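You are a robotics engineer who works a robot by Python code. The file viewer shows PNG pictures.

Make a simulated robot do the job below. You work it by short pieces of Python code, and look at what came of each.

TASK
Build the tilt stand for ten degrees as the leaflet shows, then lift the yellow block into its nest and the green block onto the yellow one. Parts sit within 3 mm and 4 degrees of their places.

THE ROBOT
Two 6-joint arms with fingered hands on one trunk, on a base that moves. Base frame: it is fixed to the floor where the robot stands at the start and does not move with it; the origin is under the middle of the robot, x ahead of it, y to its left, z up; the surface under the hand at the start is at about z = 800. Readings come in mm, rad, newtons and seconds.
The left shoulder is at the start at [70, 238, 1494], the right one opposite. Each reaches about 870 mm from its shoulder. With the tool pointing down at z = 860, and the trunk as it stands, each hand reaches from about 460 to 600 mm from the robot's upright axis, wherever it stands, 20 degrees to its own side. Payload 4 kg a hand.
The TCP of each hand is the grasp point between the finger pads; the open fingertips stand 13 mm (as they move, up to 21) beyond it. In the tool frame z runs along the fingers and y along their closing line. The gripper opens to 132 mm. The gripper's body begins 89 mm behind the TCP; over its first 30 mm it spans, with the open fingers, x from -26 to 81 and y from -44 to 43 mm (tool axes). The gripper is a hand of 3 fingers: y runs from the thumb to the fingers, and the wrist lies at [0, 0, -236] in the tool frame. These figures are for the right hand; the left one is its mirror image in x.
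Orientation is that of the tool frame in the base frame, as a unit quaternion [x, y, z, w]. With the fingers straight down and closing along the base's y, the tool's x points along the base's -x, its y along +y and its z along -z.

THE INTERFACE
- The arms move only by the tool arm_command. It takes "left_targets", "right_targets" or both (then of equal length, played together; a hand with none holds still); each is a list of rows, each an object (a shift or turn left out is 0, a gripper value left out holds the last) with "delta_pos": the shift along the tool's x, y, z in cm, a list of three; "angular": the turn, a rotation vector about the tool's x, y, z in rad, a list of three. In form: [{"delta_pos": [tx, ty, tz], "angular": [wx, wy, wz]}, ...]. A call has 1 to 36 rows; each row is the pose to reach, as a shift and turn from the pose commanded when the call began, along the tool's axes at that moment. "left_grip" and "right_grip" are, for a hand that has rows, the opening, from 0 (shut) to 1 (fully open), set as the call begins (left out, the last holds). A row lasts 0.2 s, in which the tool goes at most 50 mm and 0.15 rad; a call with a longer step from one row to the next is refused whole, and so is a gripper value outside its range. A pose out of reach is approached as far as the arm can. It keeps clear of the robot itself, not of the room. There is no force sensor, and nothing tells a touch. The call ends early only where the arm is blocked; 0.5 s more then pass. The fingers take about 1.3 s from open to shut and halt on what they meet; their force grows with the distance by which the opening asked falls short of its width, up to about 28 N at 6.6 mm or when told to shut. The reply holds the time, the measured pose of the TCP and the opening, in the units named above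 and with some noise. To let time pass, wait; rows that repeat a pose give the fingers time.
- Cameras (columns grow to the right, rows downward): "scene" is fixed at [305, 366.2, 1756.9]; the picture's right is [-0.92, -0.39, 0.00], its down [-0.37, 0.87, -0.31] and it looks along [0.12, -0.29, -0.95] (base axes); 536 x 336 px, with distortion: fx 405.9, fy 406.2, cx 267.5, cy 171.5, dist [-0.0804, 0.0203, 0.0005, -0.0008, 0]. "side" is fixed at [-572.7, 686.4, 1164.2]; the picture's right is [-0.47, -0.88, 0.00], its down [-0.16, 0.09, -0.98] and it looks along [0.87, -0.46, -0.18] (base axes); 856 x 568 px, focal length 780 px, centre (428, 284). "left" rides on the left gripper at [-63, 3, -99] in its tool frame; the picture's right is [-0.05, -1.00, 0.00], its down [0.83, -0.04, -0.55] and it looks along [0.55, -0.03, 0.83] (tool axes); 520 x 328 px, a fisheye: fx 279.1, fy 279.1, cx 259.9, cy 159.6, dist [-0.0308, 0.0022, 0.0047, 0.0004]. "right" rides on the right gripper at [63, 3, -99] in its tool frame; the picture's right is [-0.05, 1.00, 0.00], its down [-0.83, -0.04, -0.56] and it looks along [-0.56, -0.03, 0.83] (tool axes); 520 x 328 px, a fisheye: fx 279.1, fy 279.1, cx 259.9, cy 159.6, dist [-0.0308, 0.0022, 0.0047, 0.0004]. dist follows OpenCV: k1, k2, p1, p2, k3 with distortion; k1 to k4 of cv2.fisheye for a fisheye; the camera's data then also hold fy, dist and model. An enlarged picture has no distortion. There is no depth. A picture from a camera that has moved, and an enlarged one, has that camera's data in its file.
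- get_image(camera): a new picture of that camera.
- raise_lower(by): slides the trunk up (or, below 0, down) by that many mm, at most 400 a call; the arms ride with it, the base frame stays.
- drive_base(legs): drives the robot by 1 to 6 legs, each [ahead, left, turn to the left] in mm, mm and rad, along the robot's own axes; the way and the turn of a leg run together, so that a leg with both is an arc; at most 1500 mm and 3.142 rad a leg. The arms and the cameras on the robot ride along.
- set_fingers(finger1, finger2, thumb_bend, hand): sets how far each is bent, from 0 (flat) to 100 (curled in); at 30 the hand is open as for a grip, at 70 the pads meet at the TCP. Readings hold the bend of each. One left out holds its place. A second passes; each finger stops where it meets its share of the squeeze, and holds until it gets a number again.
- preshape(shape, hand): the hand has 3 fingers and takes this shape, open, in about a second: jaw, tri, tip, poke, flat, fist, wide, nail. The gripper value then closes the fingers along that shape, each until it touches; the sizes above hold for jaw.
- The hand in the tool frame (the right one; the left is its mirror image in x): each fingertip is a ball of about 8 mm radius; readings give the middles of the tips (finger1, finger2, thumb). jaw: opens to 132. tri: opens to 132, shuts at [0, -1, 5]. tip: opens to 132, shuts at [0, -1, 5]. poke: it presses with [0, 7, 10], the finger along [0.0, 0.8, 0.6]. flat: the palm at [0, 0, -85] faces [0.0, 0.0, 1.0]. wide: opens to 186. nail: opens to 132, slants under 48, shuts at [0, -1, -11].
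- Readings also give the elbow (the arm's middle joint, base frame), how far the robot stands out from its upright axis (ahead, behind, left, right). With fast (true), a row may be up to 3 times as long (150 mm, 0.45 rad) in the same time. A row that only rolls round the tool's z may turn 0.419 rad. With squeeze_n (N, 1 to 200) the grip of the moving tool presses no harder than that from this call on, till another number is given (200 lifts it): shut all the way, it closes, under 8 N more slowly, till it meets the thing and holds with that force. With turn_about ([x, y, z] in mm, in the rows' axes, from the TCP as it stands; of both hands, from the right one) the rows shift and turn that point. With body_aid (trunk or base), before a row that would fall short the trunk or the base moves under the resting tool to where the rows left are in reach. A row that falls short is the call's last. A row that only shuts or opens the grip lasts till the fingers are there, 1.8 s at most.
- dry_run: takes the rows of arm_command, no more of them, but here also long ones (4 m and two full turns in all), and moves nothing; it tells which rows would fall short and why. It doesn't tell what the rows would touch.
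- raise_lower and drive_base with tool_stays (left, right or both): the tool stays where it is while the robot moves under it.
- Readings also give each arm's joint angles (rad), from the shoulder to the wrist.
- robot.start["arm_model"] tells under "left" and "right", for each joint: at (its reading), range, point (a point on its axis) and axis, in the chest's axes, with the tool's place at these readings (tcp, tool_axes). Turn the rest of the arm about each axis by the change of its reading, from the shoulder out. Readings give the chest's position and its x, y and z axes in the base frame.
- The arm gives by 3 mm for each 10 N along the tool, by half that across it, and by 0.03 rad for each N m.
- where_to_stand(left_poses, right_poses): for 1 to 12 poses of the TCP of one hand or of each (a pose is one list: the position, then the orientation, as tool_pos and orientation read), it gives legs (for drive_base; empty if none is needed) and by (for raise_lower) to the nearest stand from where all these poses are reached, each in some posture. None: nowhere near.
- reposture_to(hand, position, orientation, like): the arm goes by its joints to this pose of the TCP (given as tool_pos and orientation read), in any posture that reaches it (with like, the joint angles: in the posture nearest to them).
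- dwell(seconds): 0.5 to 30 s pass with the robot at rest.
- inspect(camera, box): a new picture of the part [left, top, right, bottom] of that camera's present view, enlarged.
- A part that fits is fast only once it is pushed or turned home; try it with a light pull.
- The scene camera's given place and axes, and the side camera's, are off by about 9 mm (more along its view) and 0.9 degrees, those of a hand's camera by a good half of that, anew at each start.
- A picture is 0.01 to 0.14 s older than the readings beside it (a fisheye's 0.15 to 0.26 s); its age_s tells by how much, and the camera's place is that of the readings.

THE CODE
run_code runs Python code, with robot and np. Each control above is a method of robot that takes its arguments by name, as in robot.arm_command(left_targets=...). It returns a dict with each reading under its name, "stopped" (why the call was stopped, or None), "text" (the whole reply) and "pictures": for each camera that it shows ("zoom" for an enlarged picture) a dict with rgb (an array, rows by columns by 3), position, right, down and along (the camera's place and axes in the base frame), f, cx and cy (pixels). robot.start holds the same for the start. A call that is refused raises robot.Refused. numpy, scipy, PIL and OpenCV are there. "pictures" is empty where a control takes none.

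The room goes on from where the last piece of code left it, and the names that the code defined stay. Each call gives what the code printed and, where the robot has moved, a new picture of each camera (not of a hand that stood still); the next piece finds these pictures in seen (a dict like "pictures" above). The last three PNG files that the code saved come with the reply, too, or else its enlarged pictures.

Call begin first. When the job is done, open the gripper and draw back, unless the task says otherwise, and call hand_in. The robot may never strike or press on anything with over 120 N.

Request:
begin()

```text
The code runs in /workdir/runs/start0.
time: 0.0
left_tool_pos: [365.2, 472.0, 1088.8]
left_orientation: [0.0, 1.0, 0.0, -0.001]
left_opening: 132.0
left_shape: jaw
left_bend: [30.0, 30.0, 30.0]
left_fingertips: [[-11.7, 74.5, 5.3], [12.3, 74.4, 5.0], [-0.5, -74.9, 3.6]]
left_joint angles: [-0.41, 1.417, 0.0, 1.934, -1.864, 1.241, -1.19]
left_elbow: [78.0, 554.4, 1438.0]
right_tool_pos: [545.0, -236.4, 1031.1]
right_orientation: [0.0, 1.0, -0.001, -0.001]
right_opening: 131.7
right_shape: jaw
right_bend: [30.0, 30.0, 30.0]
right_fingertips: [[12.0, 74.5, 4.1], [-12.3, 74.4, 4.9], [-0.2, -74.6, 4.4]]
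right_joint angles: [0.426, 0.0, 0.0, 1.41, 0.0, -1.834, -1.571]
right_elbow: [230.5, -236.9, 1214.3]
trunk travel left (down, up): [-940.0, 0.0]
robot x, y, heading: [-1.9, -0.3, 0.002]
stands out: [582.0, 266.0, 624.0, 322.0]
chest position: [2.8, 1.3, 1494.8]
chest axes: [[1.0, 0.0, -0.0022], [0.0, 1.0, -0.0011], [0.0022, 0.0011, 1.0]]
at 0 s; pictures: scene, right, left, side
```

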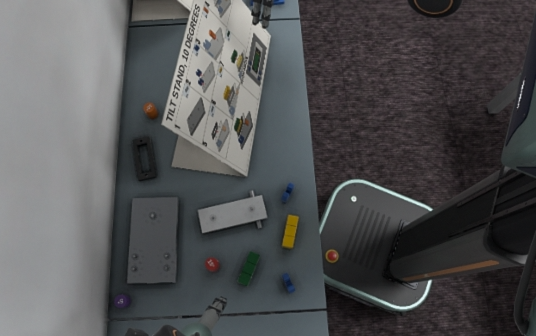

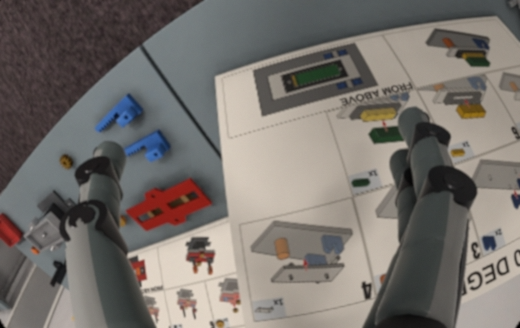

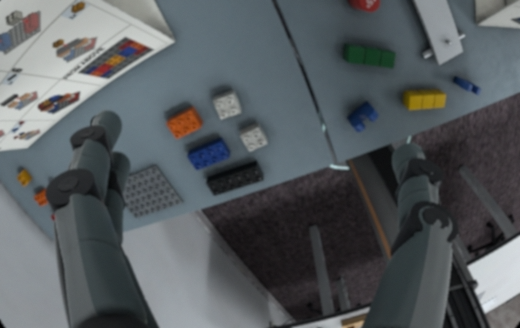

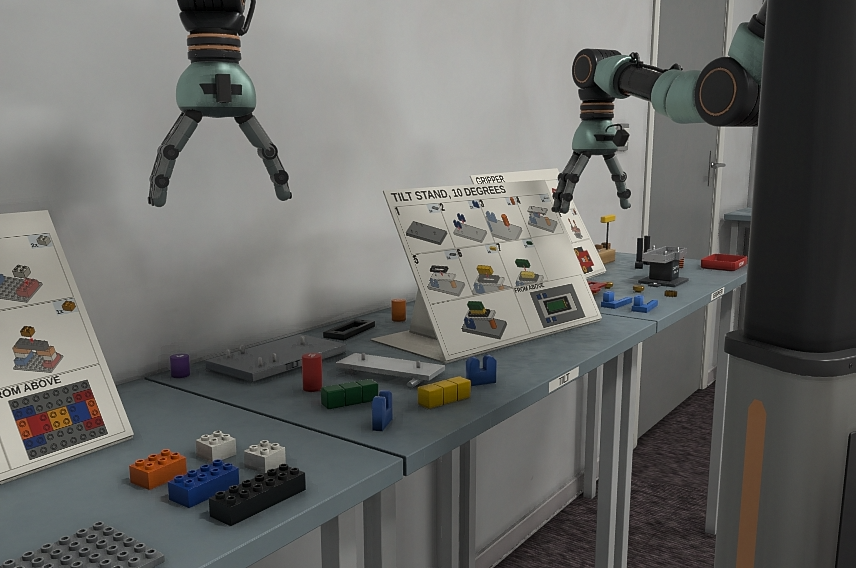

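```python
from PIL import Image
import json
print(robot.start.keys())
print(robot.start['arm_model'])
def save(rgb,name,s=1):
    im=Image.fromarray(rgb)
    if s!=1: im=im.resize((int(im.width*s),int(im.height*s)),Image.LANCZOS)
    im.save(name)
r=robot.inspect(camera='side',box=[380,170,610,370]); z=r['pictures']['zoom']; print(z['rgb'].shape, {k:v for k,v in z.items() if k!='rgb'})
save(z['rgb'],'a.png')
r=robot.inspect(camera='side',box=[160,280,510,440]); save(r['pictures']['zoom']['rgb'],'b.png')
r=robot.inspect(camera='scene',box=[100,90,330,320]); save(r['pictures']['zoom']['rgb'],'c.png')
```

```text
dict_keys(['stopped', 'text', 'time', 'left_tool_pos', 'left_orientation', 'left_opening', 'left_shape', 'left_bend', 'left_fingertips', 'left_joint angles', 'left_elbow', 'right_tool_pos', 'right_orientation', 'right_opening', 'right_shape', 'right_bend', 'right_fingertips', 'right_joint angles', 'right_elbow', 'trunk travel left (down, up)', 'robot x, y, heading', 'stands out', 'chest position', 'chest axes', 'pictures', 'arm_model'])
{'left': {'at': [-0.4105, 1.41703, 0.0, 1.93452, -1.86401, 1.2411, -1.18997], 'range': [[-1.15192, 2.96706], [-0.40143, 2.56563], [0.0, 0.0], [0.03491, 2.51327], [-2.86234, 2.86234], [-2.00713, 2.00713], [-3.00197, 3.00197]], 'point': [[66.8, 166.2, 0.8], [66.8, 236.0, 0.8], [60.9, 331.1, -12.6], [74.8, 552.8, -55.7], [171.6, 545.0, -96.3], [360.2, 469.7, -165.3], [360.4, 469.7, -220.3]], 'axis': [[0.0, -1.0, -0.0011], [0.9178, 0.0004, -0.3971], [0.0, 0.0, 0.0], [-0.3924, -0.1521, -0.9071], [-0.8793, 0.3513, 0.3215], [0.3716, 0.9284, 0.0022], [-0.003, -0.0012, 1.0]], 'slides': [False, False, False, False, False, False, False], 'tcp': [360.9, 470.0, -401.6], 'tool_axes': [[-1.0, -0.0001, -0.003], [-0.0001, 1.0, 0.0012], [0.003, 0.0012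, -1.0]]}, 'right': {'at': [0.42621, 0.00017, 0.0, 1.4097, 0.00017, -1.83469, -1.5708], 'range': [[-1.15192, 2.96706], [-0.40143, 2.56563], [0.0, 0.0], [0.03491, 2.51327], [-2.86234, 2.86234], [-2.00713, 2.00713], [-3.00197, 3.00197]], 'point': [[66.8, -169.5, 0.4], [66.8, -239.3, 0.3], [106.7, -239.2, -87.2], [227.1, -239.1, -278.8], [332.4, -239.1, -281.0], [539.3, -239.2, -224.4], [539.5, -239.1, -279.4]], 'axis': [[0.0, -1.0, -0.0011], [-0.9097, 0.0005, -0.4154], [0.0, 0.0, 0.0], [-0.0001, -1.0, -0.0009], [0.9645, -0.0003, 0.264], [0.0, -1.0, -0.0011], [0.0033, 0.0011, -1.0]], 'slides': [False, False, False, False, False, False, False], 'tcp': [540.1, -238.9, -460.7], 'tool_axes': [[-1.0, 0.0, -0.0033], [0.0, 1.0, 0.0011], [0.0033, 0.0011, -1.0]]}}
(568, 856, 3) {'position': array([-572.7,  686.4, 1164.2]), 'right': array([-0.4661, -0.8847,  0.    ]), 'down': array([-0.1614,  0.085 , -0.9832]), 'along': array([ 0.8699, -0.4583, -0.1824]), 'f': 2216.0, 'cx': 237.7, 'cy': 323.8, 'age_s': 0.132}
at 0 s; pictures: a.png, b.png, c.png
```

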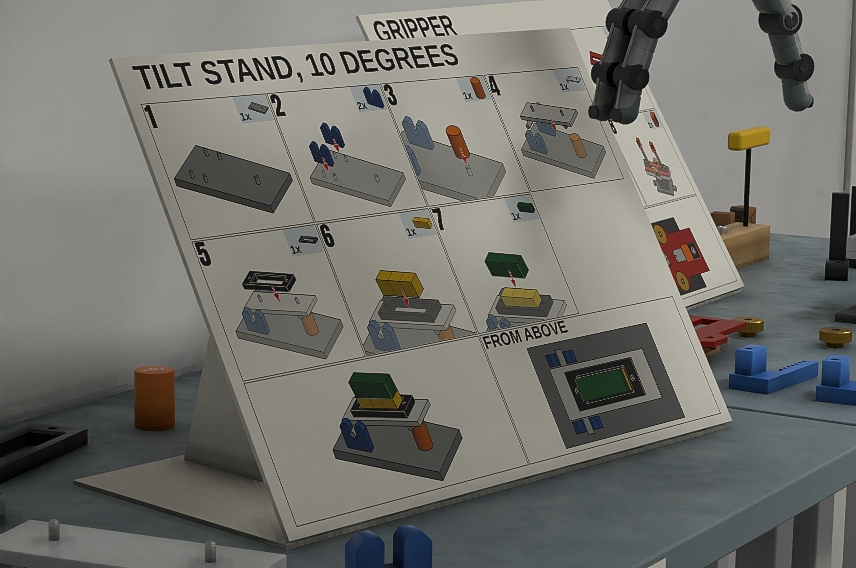

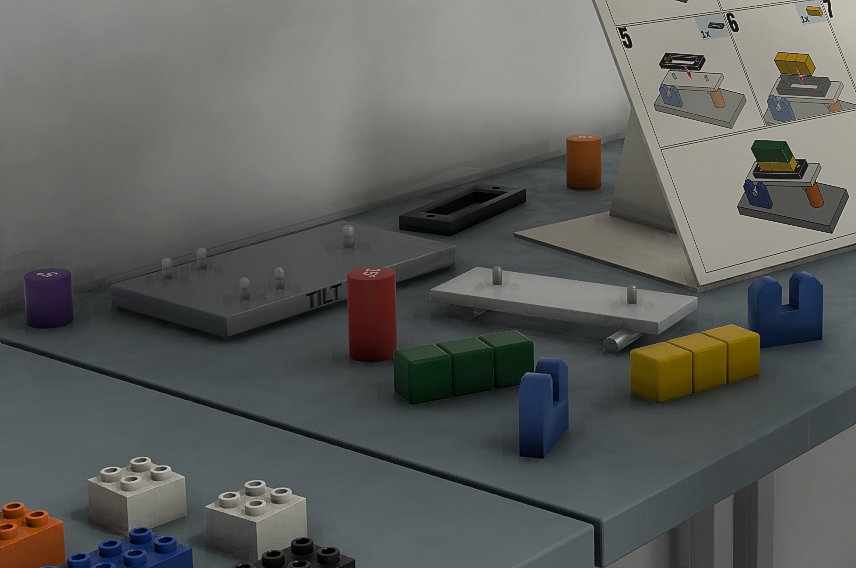

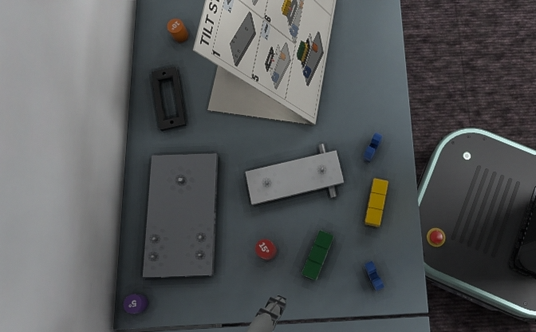

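```python
r=robot.inspect(camera='side',box=[395,195,490,260]); save(r['pictures']['zoom']['rgb'],'a.png',1.5)
r=robot.inspect(camera='side',box=[475,190,570,255]); save(r['pictures']['zoom']['rgb'],'b.png',1.5)
r=robot.inspect(camera='side',box=[415,240,555,300]); save(r['pictures']['zoom']['rgb'],'c.png',1.5)
```

```text
at 0 s; pictures: a.png, b.png, c.png
```

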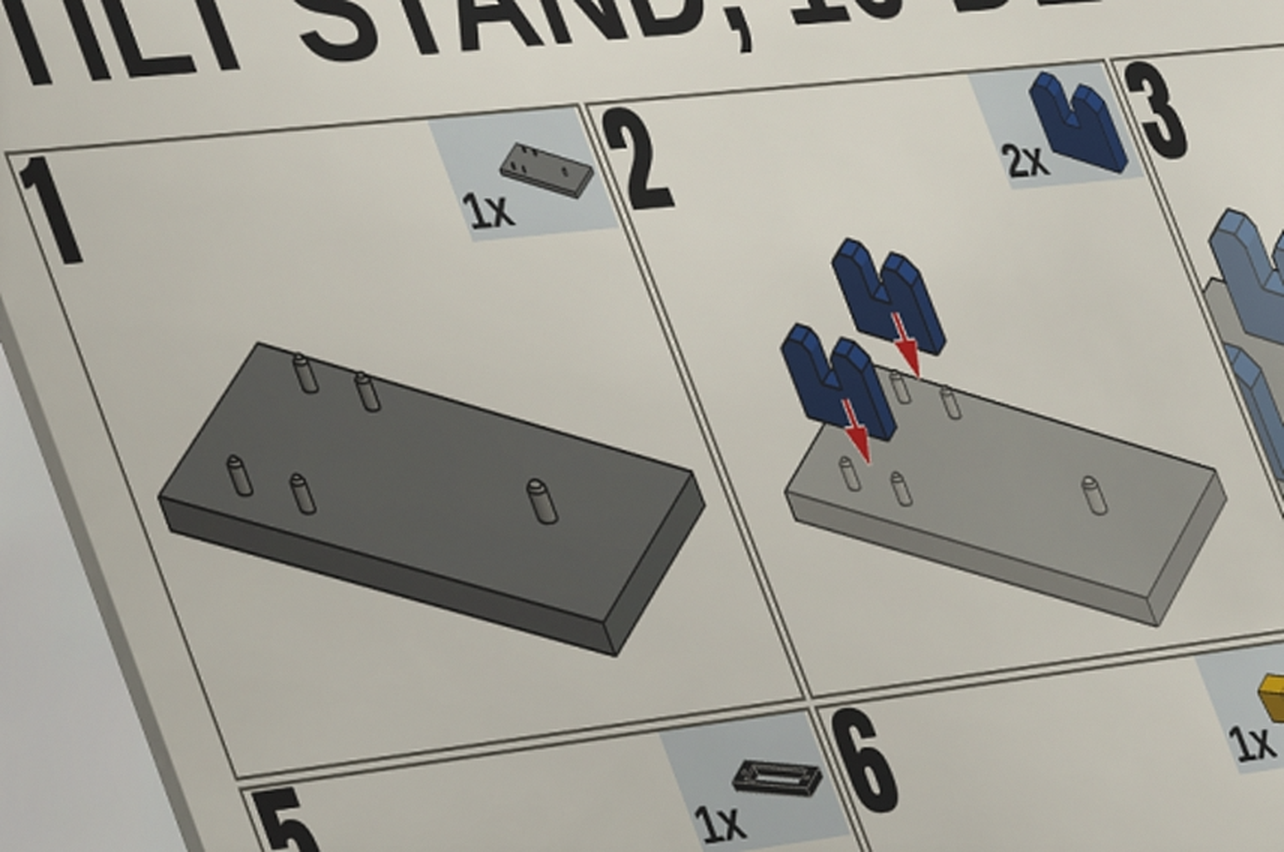

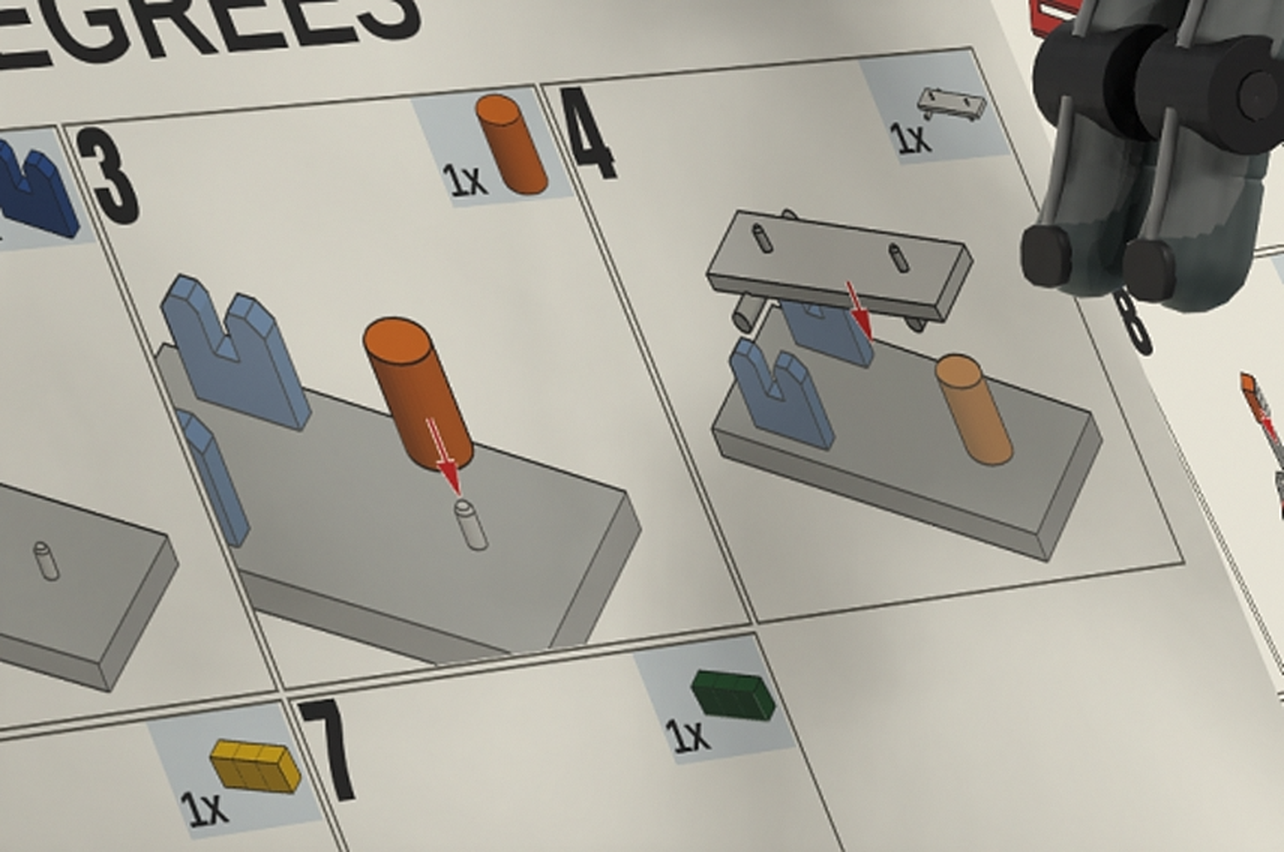

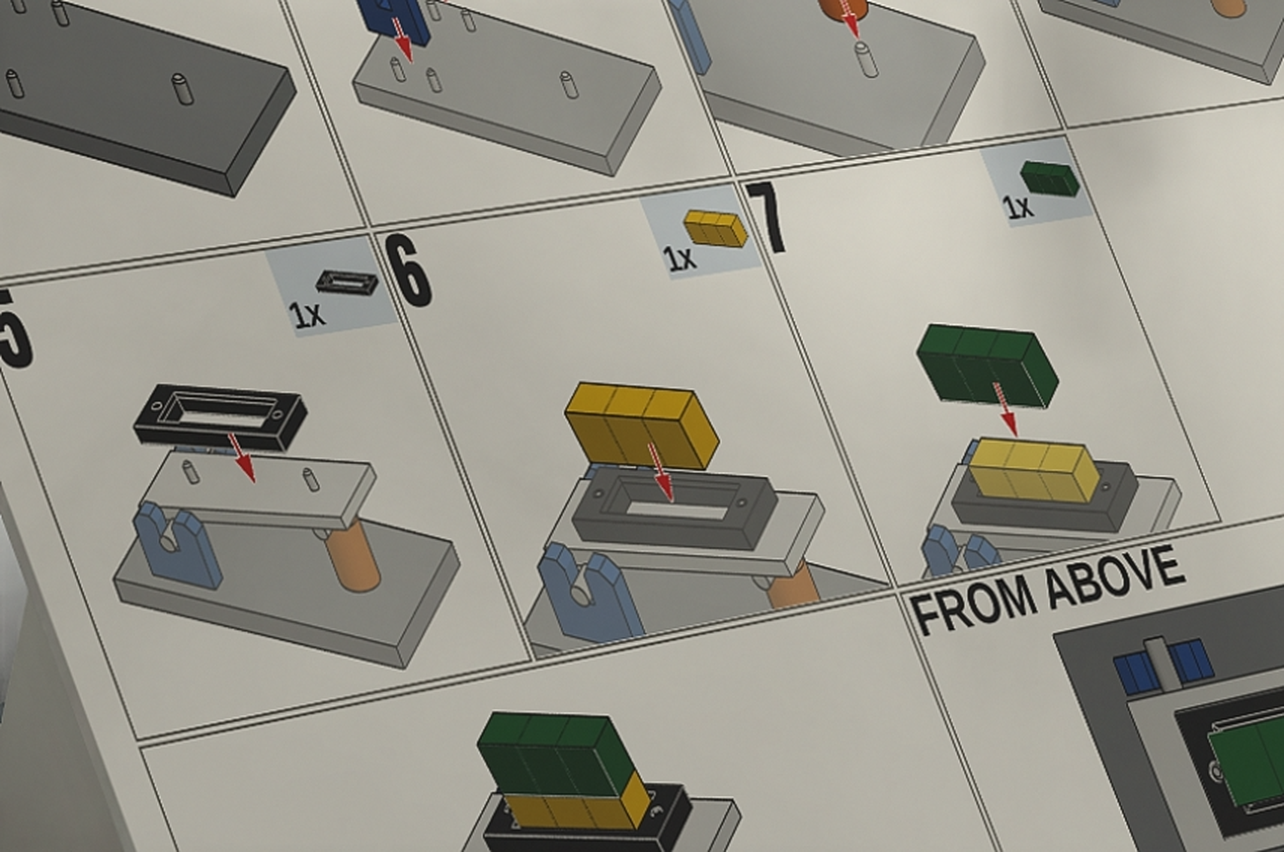

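```python
r=robot.inspect(camera='side',box=[445,285,535,350]); save(r['pictures']['zoom']['rgb'],'a.png',1.5)
r=robot.inspect(camera='side',box=[510,275,605,340]); save(r['pictures']['zoom']['rgb'],'b.png',1.5)
r=robot.inspect(camera='right',box=[220,20,420,150]); save(r['pictures']['zoom']['rgb'],'c.png',2)
```

```text
at 0 s; pictures: a.png, b.png, c.png
```

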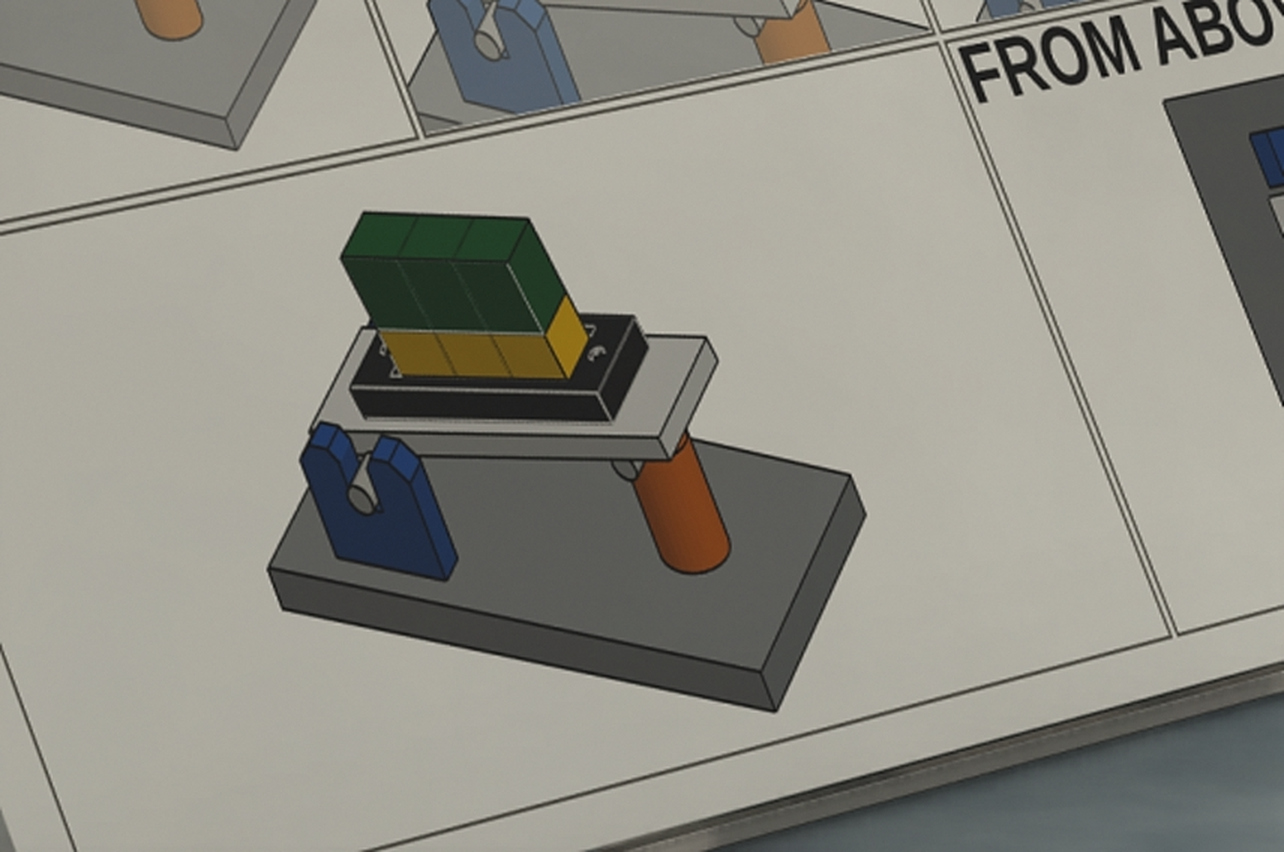

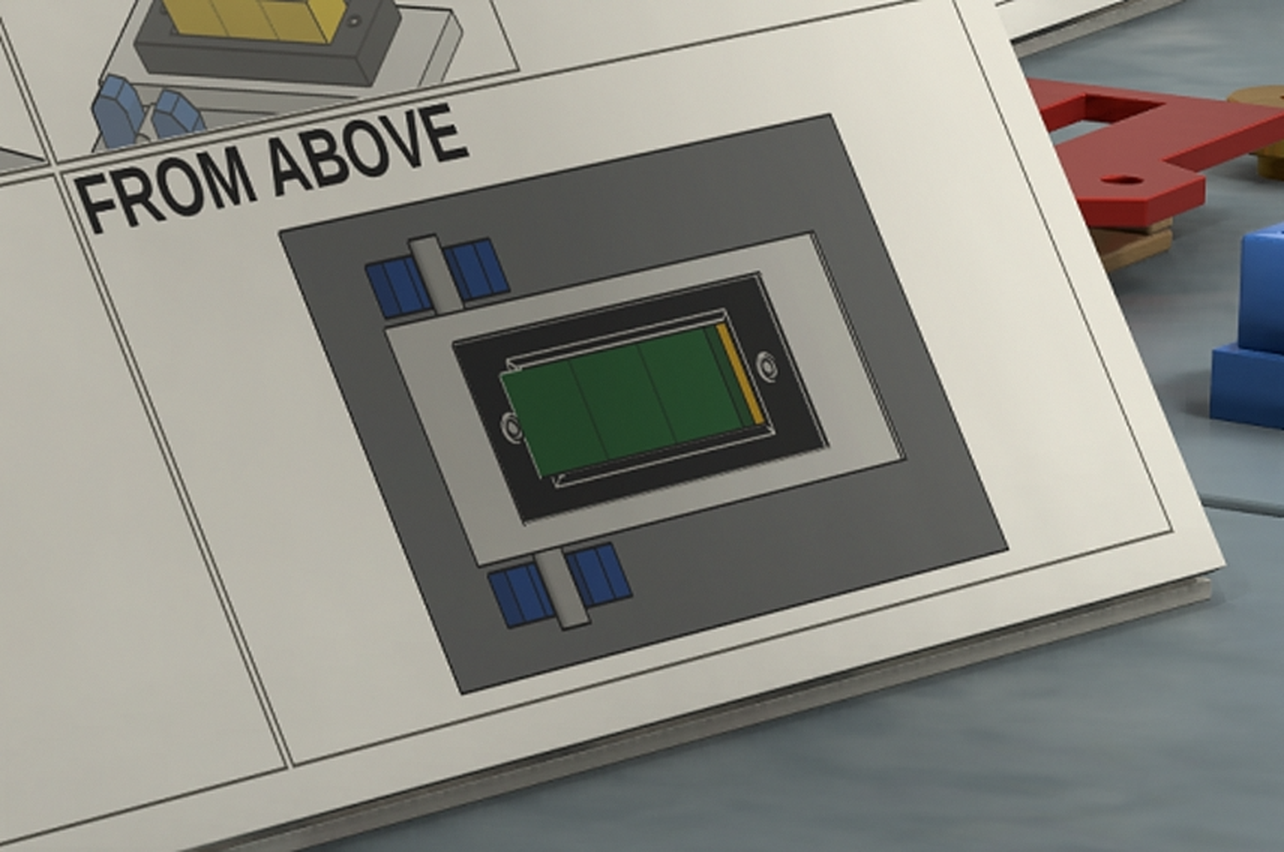

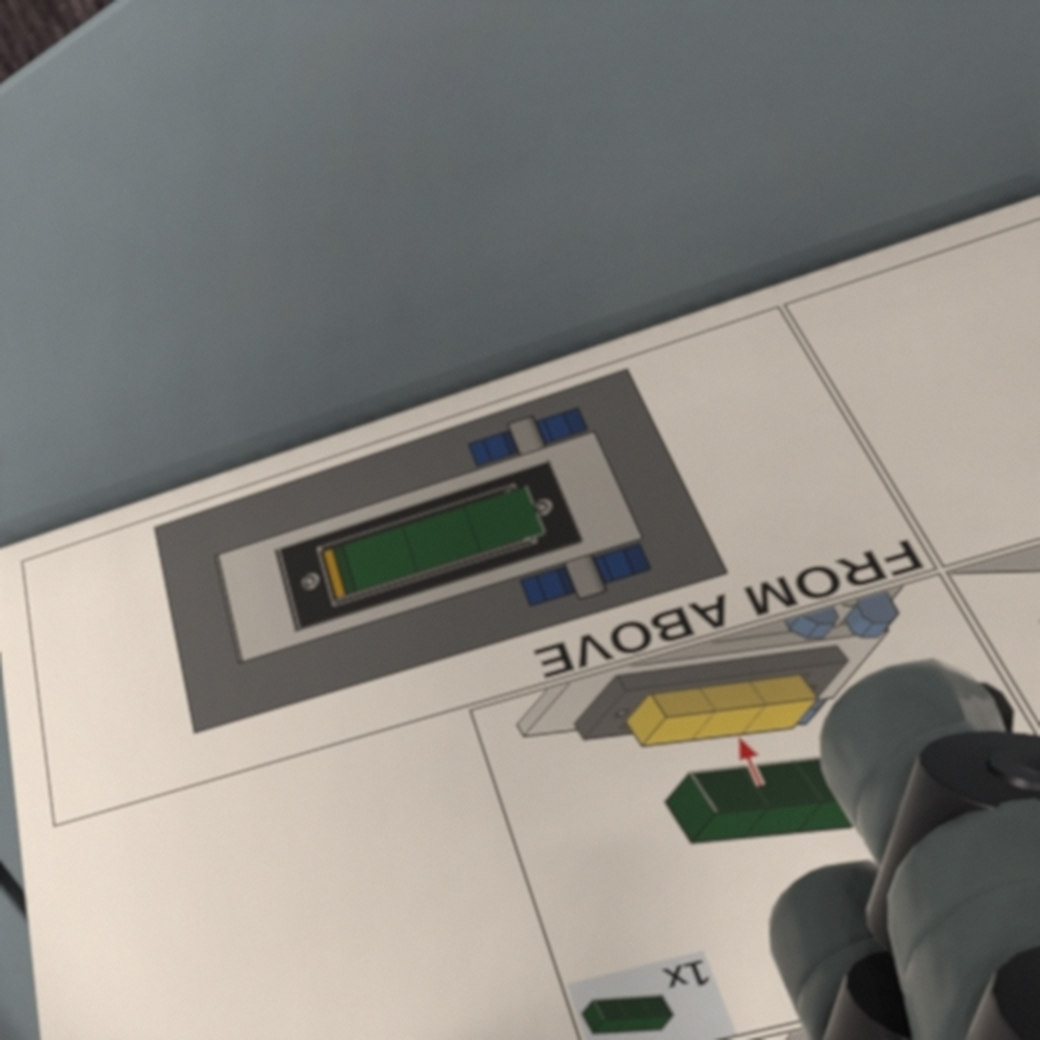

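```python
import cv2
from scipy.spatial.transform import Rotation as Rot
np.set_printoptions(precision=2,suppress=True,linewidth=150)
for k,p in robot.start['pictures'].items(): print(k,{a:b for a,b in p.items() if a!='rgb'})
def camR(p):
    R=np.array([p['right'],p['down'],p['along']],float).T
    u,s,vt=np.linalg.svd(R); return u@vt
def ray_c(p,uv):
    uv=np.array(uv,float).reshape(-1,1,2)
    K=np.array([[p['f'],0,p['cx']],[0,p.get('fy',p['f']),p['cy']],[0,0,1]],float)
    if 'dist' in p and p['dist'] is not None:
        d=np.array(p['dist'],float)
        if len(d)==4: n=cv2.fisheye.undistortPoints(uv,K,d)
        else: n=cv2.undistortPoints(uv,K,d)
        n=n.reshape(-1,2)
    else:
        n=(uv.reshape(-1,2)-K[:2,2])/np.array([K[0,0],K[1,1]])
    v=np.c_[n,np.ones(len(n))]
    return v/np.linalg.norm(v,axis=1)[:,None]
def ray(p,uv): return ray_c(p,uv)@camR(p).T
def onz(p,uv,z):
    d=ray(p,uv); o=np.array(p['position'],float)
    return (o+d*((z-o[2])/d[:,2])[:,None]).squeeze()
def proj(p,X):
    X=np.array(X,float).reshape(-1,3); c=(X-np.array(p['position']))@camR(p)
    K=np.array([[p['f'],0,p['cx']],[0,p.get('fy',p['f']),p['cy']],[0,0,1]],float)
    if 'dist' in p and p['dist'] is not None:
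        d=np.array(p['dist'],float)
        if len(d)==4: return cv2.fisheye.projectPoints(c.reshape(-1,1,3),np.zeros(3),np.zeros(3),K,d)[0].reshape(-1,2)
        return cv2.projectPoints(c.reshape(-1,1,3),np.zeros(3),np.zeros(3),K,d)[0].reshape(-1,2)
    return c[:,:2]/c[:,2:]*np.array([K[0,0],K[1,1]])+K[:2,2]
def tri(obs):
    A=np.zeros((3,3));b=np.zeros(3);L=[]
    for p,uv in obs:
        d=ray(p,uv)[0];o=np.array(p['position'],float);M=np.eye(3)-np.outer(d,d);A+=M;b+=M@o;L.append((M,o))
    X=np.linalg.solve(A,b); return X,[float(np.linalg.norm(M@(X-o))) for M,o in L]
Z={}
def zoom(cam,box,name=None,s=1):
    z=robot.inspect(camera=cam,box=[int(b) for b in box])['pictures']['zoom']
    if name: save(z['rgb'],name+'.png',s); Z[name]=z
    return z
zoom('scene',[105,185,245,315],'s1',2)
zoom('scene',[190,180,320,305],'s2',2)
zoom('scene',[110,90,210,190],'s3',2)
```

```text
scene {'position': array([ 305. ,  366.2, 1756.9]), 'right': array([-0.92, -0.39,  0.  ]), 'down': array([-0.37,  0.87, -0.31]), 'along': array([ 0.12, -0.29, -0.95]), 'f': 405.9, 'cx': 267.5, 'cy': 171.5, 'fy': 406.2, 'dist': array([-0.08,  0.02,  0.  , -0.  ,  0.  ]), 'model': 'radial', 'age_s': 0.128}
right {'position': array([ 482.5, -233.5, 1130.7]), 'right': array([ 0.05,  1.  , -0.  ]), 'down': array([ 0.83, -0.04,  0.55]), 'along': array([ 0.55, -0.03, -0.83]), 'f': 279.1, 'cx': 259.9, 'cy': 159.6, 'fy': 279.1, 'dist': array([-0.03,  0.  ,  0.  ,  0.  ]), 'model': 'fisheye', 'age_s': 0.181}
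left {'position': array([ 428.5,  475. , 1188.2]), 'right': array([ 0.05, -1.  , -0.  ]), 'down': array([-0.83, -0.04,  0.56]), 'along': array([-0.56, -0.03, -0.83]), 'f': 279.1, 'cx': 259.9, 'cy': 159.6, 'fy': 279.1, 'dist': array([-0.03,  0.  ,  0.  ,  0.  ]), 'model': 'fisheye', 'age_s': 0.192}
side {'position': array([-572.7,  686.4, 1164.2]), 'right': array([-0.47, -0.88,  0.  ]), 'down': array([-0.16,  0.09, -0.98]), 'along': array([ 0.87, -0.46, -0.18]), 'f': 780.3, 'cx': 428.0, 'cy': 284.0, 'age_s': 0.132}
at 0 s; pictures: s1.png, s2.png, s3.png
```

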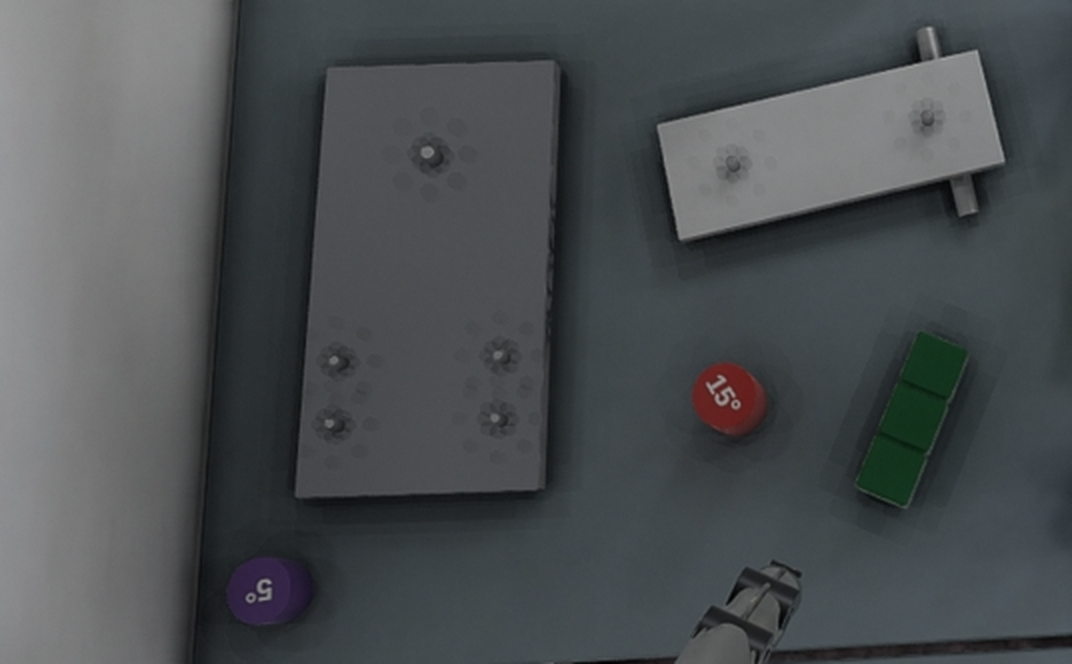

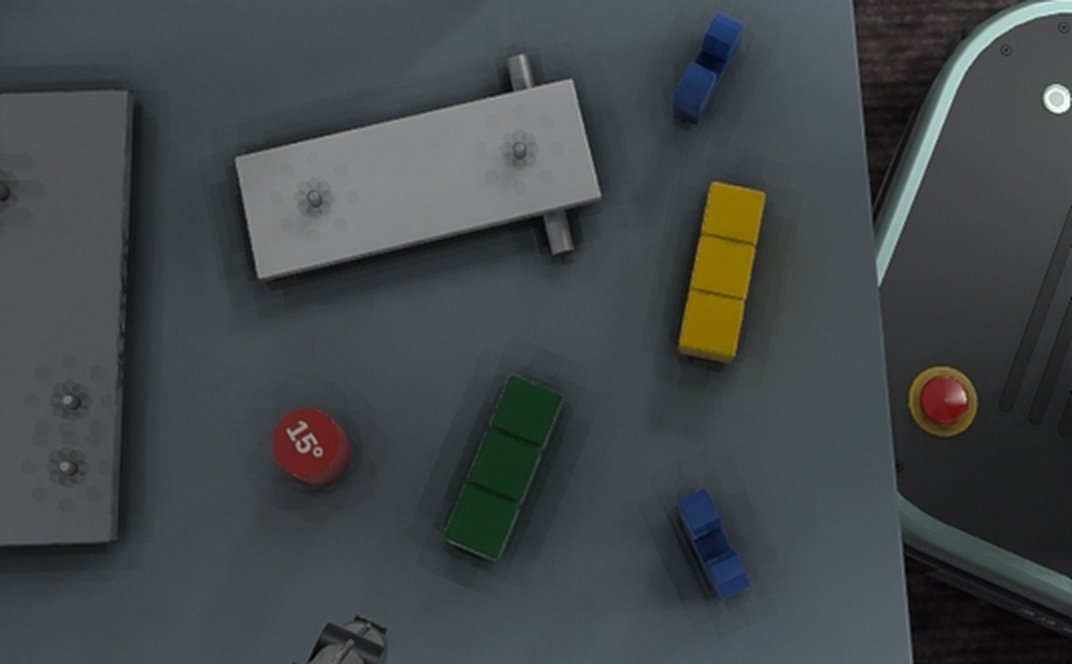

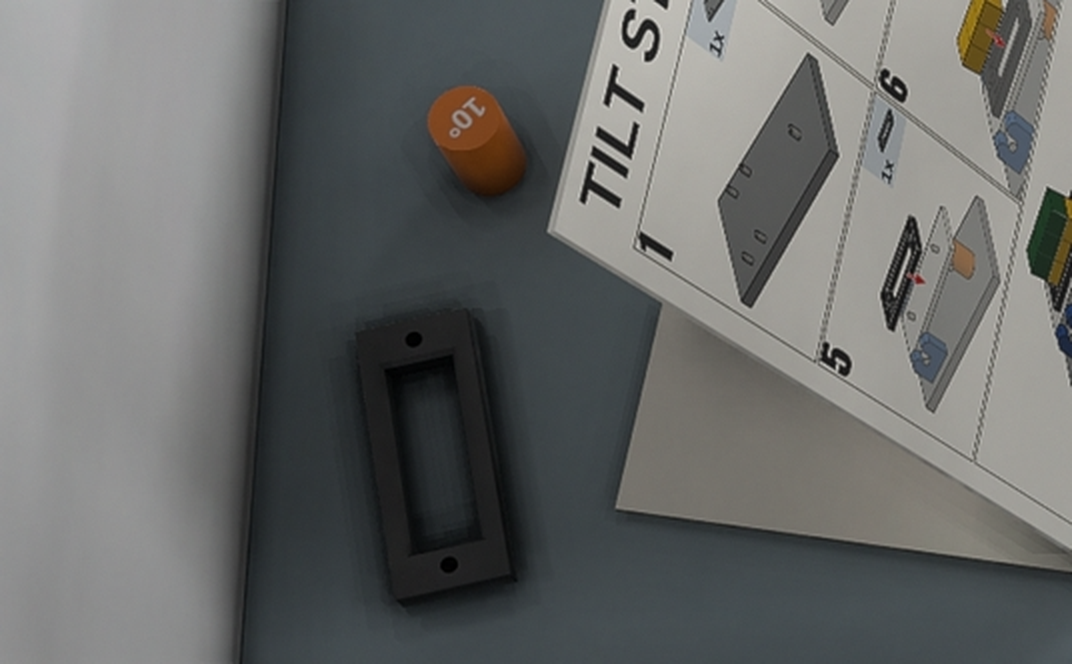

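```python
zoom('side',[195,315,355,405],'d1',1.5)
zoom('side',[320,340,510,440],'d2',1.5)
zoom('side',[310,285,425,360],'d3',1.5)
```

```text
at 0 s; pictures: d1.png, d2.png, d3.png
```

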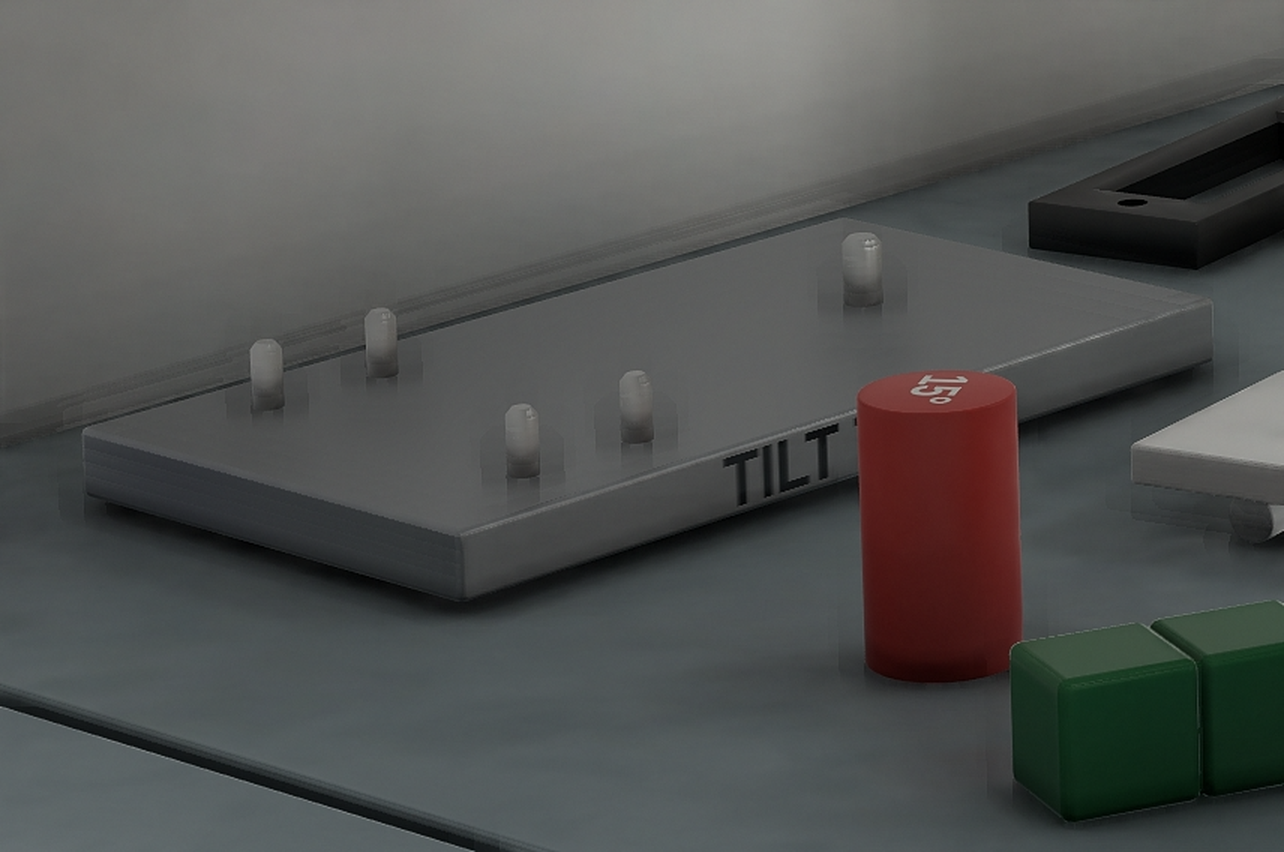

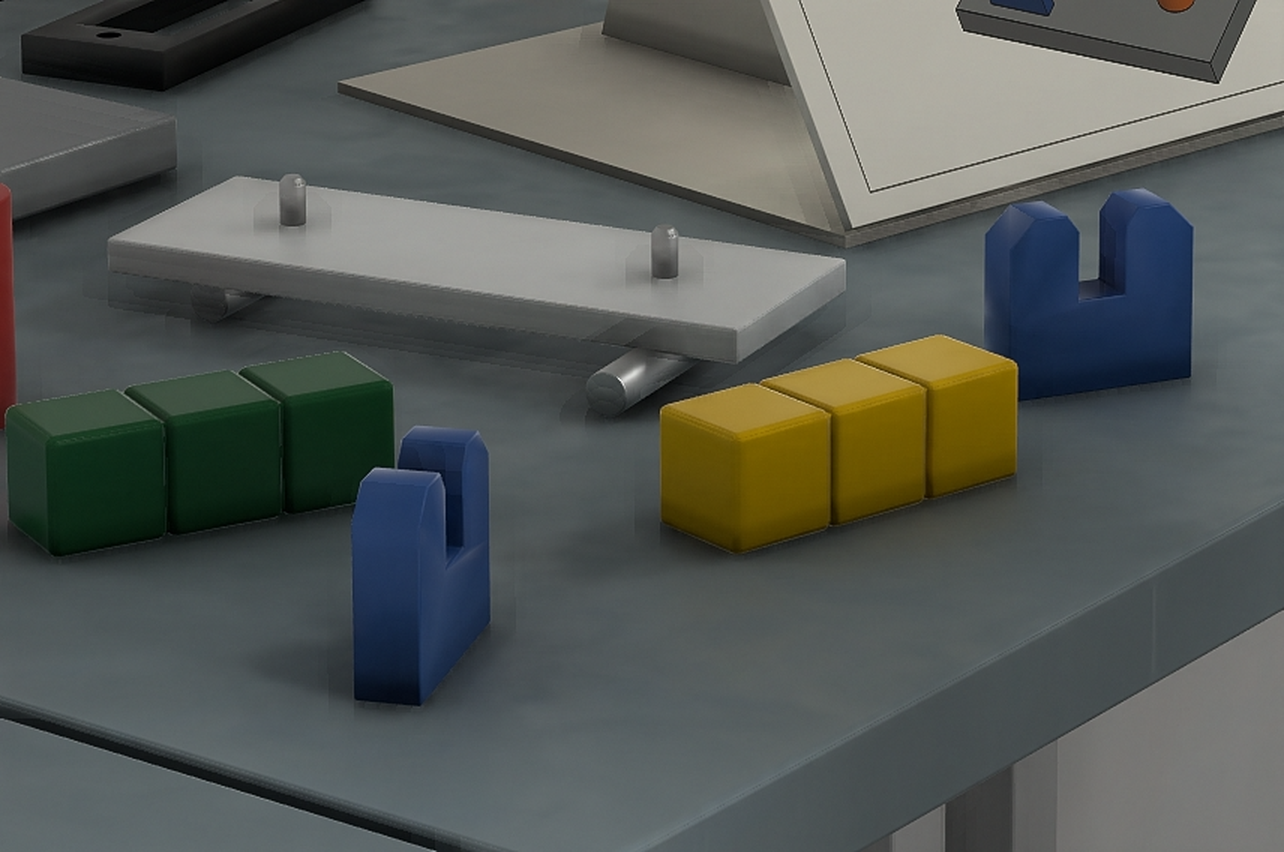

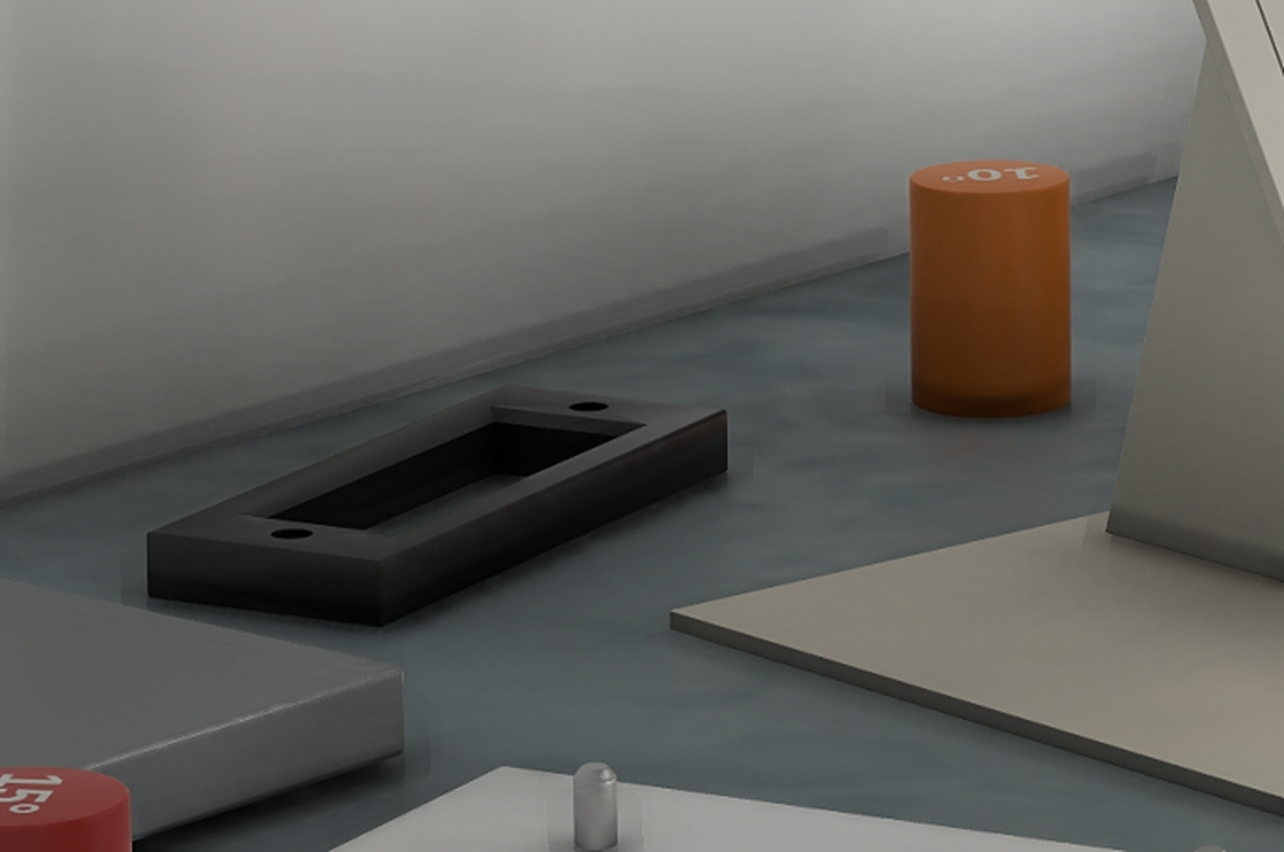

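```python
def P(name,u,v,s): return (Z[name],((u+.5)/s-.5,(v+.5)/s-.5))
S=lambda n,u,v:P(n,u,v,2); D=lambda n,u,v:P(n,u,v,1.5)
fe={
'pinFar1':[S('s1',330,424),D('d1',266,341)],
'pinFar2':[S('s1',334,361),D('d1',380,310)],
'pinNear1':[S('s1',495,419),D('d1',521,406)],
'pinNear2':[S('s1',497,355),D('d1',636,372)],
'pinPost':[S('s1',427,153),D('d1',862,236)],
'bc1':[S('s1',295,497),D('d1',84,428)],
'bc2':[S('s1',540,489),D('d1',462,535)],
'bc3':[S('s1',555,61),D('d1',1212,300)],
'bc4':[S('s1',328,68),D('d1',845,217)],
'red':[S('s1',725,397),D('d1',937,391)],
'orange':[S('s3',464,118),D('d3',990,177)],
'nh1':[S('s3',449,565),D('d3',291,534)],
'nh2':[S('s3',413,339),D('d3',588,406)],
'pc1':[S('s2',236,157),D('d2',238,177)],
'pc2':[S('s2',258,277),D('d2',108,240)],
'pc3':[S('s2',601,196),D('d2',738,331)],
'pc4':[S('s2',573,79),D('d2',846,260)],
'pp1':[S('s2',314,197),D('d2',292,176)],
'pp2':[S('s2',520,148),D('d2',665,227)],
'y1':[S('s2',680,346),D('d2',661,408)],
'y2':[S('s2',735,354),D('d2',740,436)],
'y3':[S('s2',766,190),D('d2',1017,360)],
'g1':[S('s2',446,540),D('d2',7,410)],
'g2':[S('s2',495,560),D('d2',52,440)],
'g3':[S('s2',564,394),D('d2',392,380)],
'b1a':[S('s2',727,577),D('d2',402,470)],
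'b1b':[S('s2',701,513),D('d2',443,428)],
'b2a':[S('s2',696,83),D('d2',1030,203)],
'b2b':[S('s2',723,30),D('d2',1140,190)],
'leafcorner':[S('s3',616,509),D('d3',671,612)],
}
F={}
for k,o in fe.items():
    X,e=tri(o);F[k]=X;print(k,X,np.round(e,1))
d=lambda a,b:np.linalg.norm(F[a]-F[b])
for a,b in [('pinFar1','pinFar2'),('pinNear1','pinNear2'),('pinFar1','pinNear1'),('bc1','bc2'),('bc2','bc3'),('nh1','nh2'),('pp1','pp2'),('pc1','pc2'),('pc2','pc3'),('y1','y2'),('y2','y3')]: print(a,b,round(d(a,b),1))
sc=robot.start['pictures']['scene']
print('table front edge',onz(sc,[(300,20),(327,310)],800))
print('table back edge',onz(sc,[(130,25),(108,320)],800))
sd=robot.start['pictures']['side']
print('leaflet top-left',tri([(sc,(163,125)),(sd,(384,191))]))
print('leaflet bot-left',tri([(sc,(248,176)),(sd,(447,361))]))
print('leaflet bot-right',tri([(sc,(271,35)),(sd,(601,319))]))
```

```text
pinFar1 [606.98 415.17 844.12] [0.2 0.2]
pinFar2 [618.42 390.27 844.48] [0.5 0.5]
pinNear1 [541.23 384.35 843.61] [0.8 0.8]
pinNear2 [553.09 359.08 843.94] [1.1 1.1]
pinPost [623.94 290.49 846.28] [1.4 1.4]
bc1 [610.43 449.63 830.47] [0.1 0.1]
bc2 [512.67 403.8  829.18] [0.7 0.7]
bc3 [594.28 226.37 831.71] [1.7 1.7]
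bc4 [690.59 271.86 833.2 ] [1.2 1.2]
red [448.76 336.04 863.17] [1.6 1.6]
orange [755.66  53.39 859.45] [2.7 2.7]
nh1 [689.77 206.88 828.88] [1.7 1.7]
nh2 [744.24 133.13 830.22] [2.1 2.1]
pc1 [536.08 234.52 831.97] [2. 2.]
pc2 [504.09 278.94 831.06] [1.7 1.7]
pc3 [380.   186.03 830.05] [3.1 3.1]
pc4 [412.3  142.02 831.09] [3.2 3.2]
pp1 [494.18 238.66 843.05] [2.1 2.1]
pp2 [420.16 182.72 842.25] [2.9 2.9]
y1 [322.63 233.91 836.84] [3.3 3.3]
y2 [299.72 228.05 836.85] [3.1 3.1]
y3 [313.78 156.77 837.72] [3.1 3.1]
g1 [382.49 347.53 836.81] [2. 2.]
g2 [360.33 346.65 836.95] [2.2 2.2]
g3 [360.94 273.46 837.95] [1.8 1.8]
b1a [268.97 314.67 852.92] [3.7 3.7]
b1b [288.66 296.3  852.39] [2.7 2.7]
b2a [358.88 127.8  855.45] [3.9 3.9]
b2b [357.16 101.   855.2 ] [3.7 3.7]
leafcorner [646.23 161.2  820.51] [2.3 2.3]
pinFar1 pinFar2 27.4
pinNear1 pinNear2 27.9
pinFar1 pinNear1 72.6
bc1 bc2 108.0
bc2 bc3 195.3
nh1 nh2 91.7
pp1 pp2 92.8
pc1 pc2 54.7
pc2 pc3 155.0
y1 y2 23.6
y2 y3 72.7
table front edge [[ 521.23 -380.44  800.  ]
 [ 176.2   326.22  800.  ]]
table back edge [[ 965.67 -176.64  800.  ]
 [ 621.39  542.14  800.  ]]
leaflet top-left (array([ 602.76,  151.64, 1080.26]), [2.4493560484785575, 2.4493560484785504])
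leaflet bot-left (array([463.4 , 109.58, 820.55]), [2.5600122469008313, 2.5600122469008757])
leaflet bot-right (array([ 569.43, -287.74,  822.7 ]), [3.7237011966308673, 3.7237011966310165])
at 0 s; pictures: none, as the robot has not moved
```

```python
import time
AM=robot.start['arm_model']
def fk(hand,q):
    m=AM[hand]; T=np.eye(4); pts=[]
    for i in range(7):
        a=np.array(m['axis'][i],float); p=np.array(m['point'][i],float)
        pts.append(T[:3,:3]@p+T[:3,3])
        if np.linalg.norm(a)<.5: continue
        R=Rot.from_rotvec(a/np.linalg.norm(a)*(q[i]-m['at'][i])).as_matrix()
        M=np.eye(4);M[:3,:3]=R;M[:3,3]=p-R@p; T=T@M
    Rt=T[:3,:3]@np.array(m['tool_axes']).T
    return T[:3,:3]@np.array(m['tcp'])+T[:3,3],Rt,np.array(pts)
print(fk('left',robot.start['left_joint angles']))
print(robot.start['left_tool_pos'],robot.start['left_orientation'])
print(repr(robot.start['pictures']['left']['right'].tolist()),robot.start['pictures']['left']['dist'].tolist())
zoom('side',[330,330,856,568],'a')
zoom('scene',[280,150,480,330],'b',2)
zoom('left',[180,100,520,328],'c',2)
for z in (150,250,350): print(z,onz(sc,[(350,181),(321,225),(323,270),(415,311),(433,290)],z))
```

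```text
(array([ 361.13,  470.19, -401.5 ]), array([[-1., -0.,  0.],
       [-0.,  1.,  0.],
       [-0.,  0., -1.]]), array([[  66.8 ,  166.2 ,    0.8 ],
       [  66.8 ,  236.  ,    0.8 ],
       [  60.91,  331.1 ,  -12.61],
       [  74.82,  552.8 ,  -55.7 ],
       [ 171.65,  545.05,  -96.27],
       [ 360.31,  469.86, -165.2 ],
       [ 360.54,  469.86, -220.2 ]]))
[365.2, 472.0, 1088.8] [0.0, 1.0, 0.0, -0.001]
[0.0523, -0.9986, -0.0009] [-0.0308, 0.0022, 0.0047, 0.0004]
150 [[ 180.47 -215.84  150.  ]
 [ 226.38    3.58  150.  ]
 [ 156.07  165.75  150.  ]
 [-224.84  174.41  150.  ]
 [-267.31   73.09  150.  ]]
250 [[ 188.22 -179.62  250.  ]
 [ 231.27   26.14  250.  ]
 [ 165.34  178.23  250.  ]
 [-191.87  186.35  250.  ]
 [-231.69   91.33  250.  ]]
350 [[ 195.97 -143.4   350.  ]
 [ 236.16   48.71  350.  ]
 [ 174.61  190.7   350.  ]
 [-158.9   198.28  350.  ]
 [-196.07  109.57  350.  ]]
at 0 s; pictures: a.png, b.png, c.png
```

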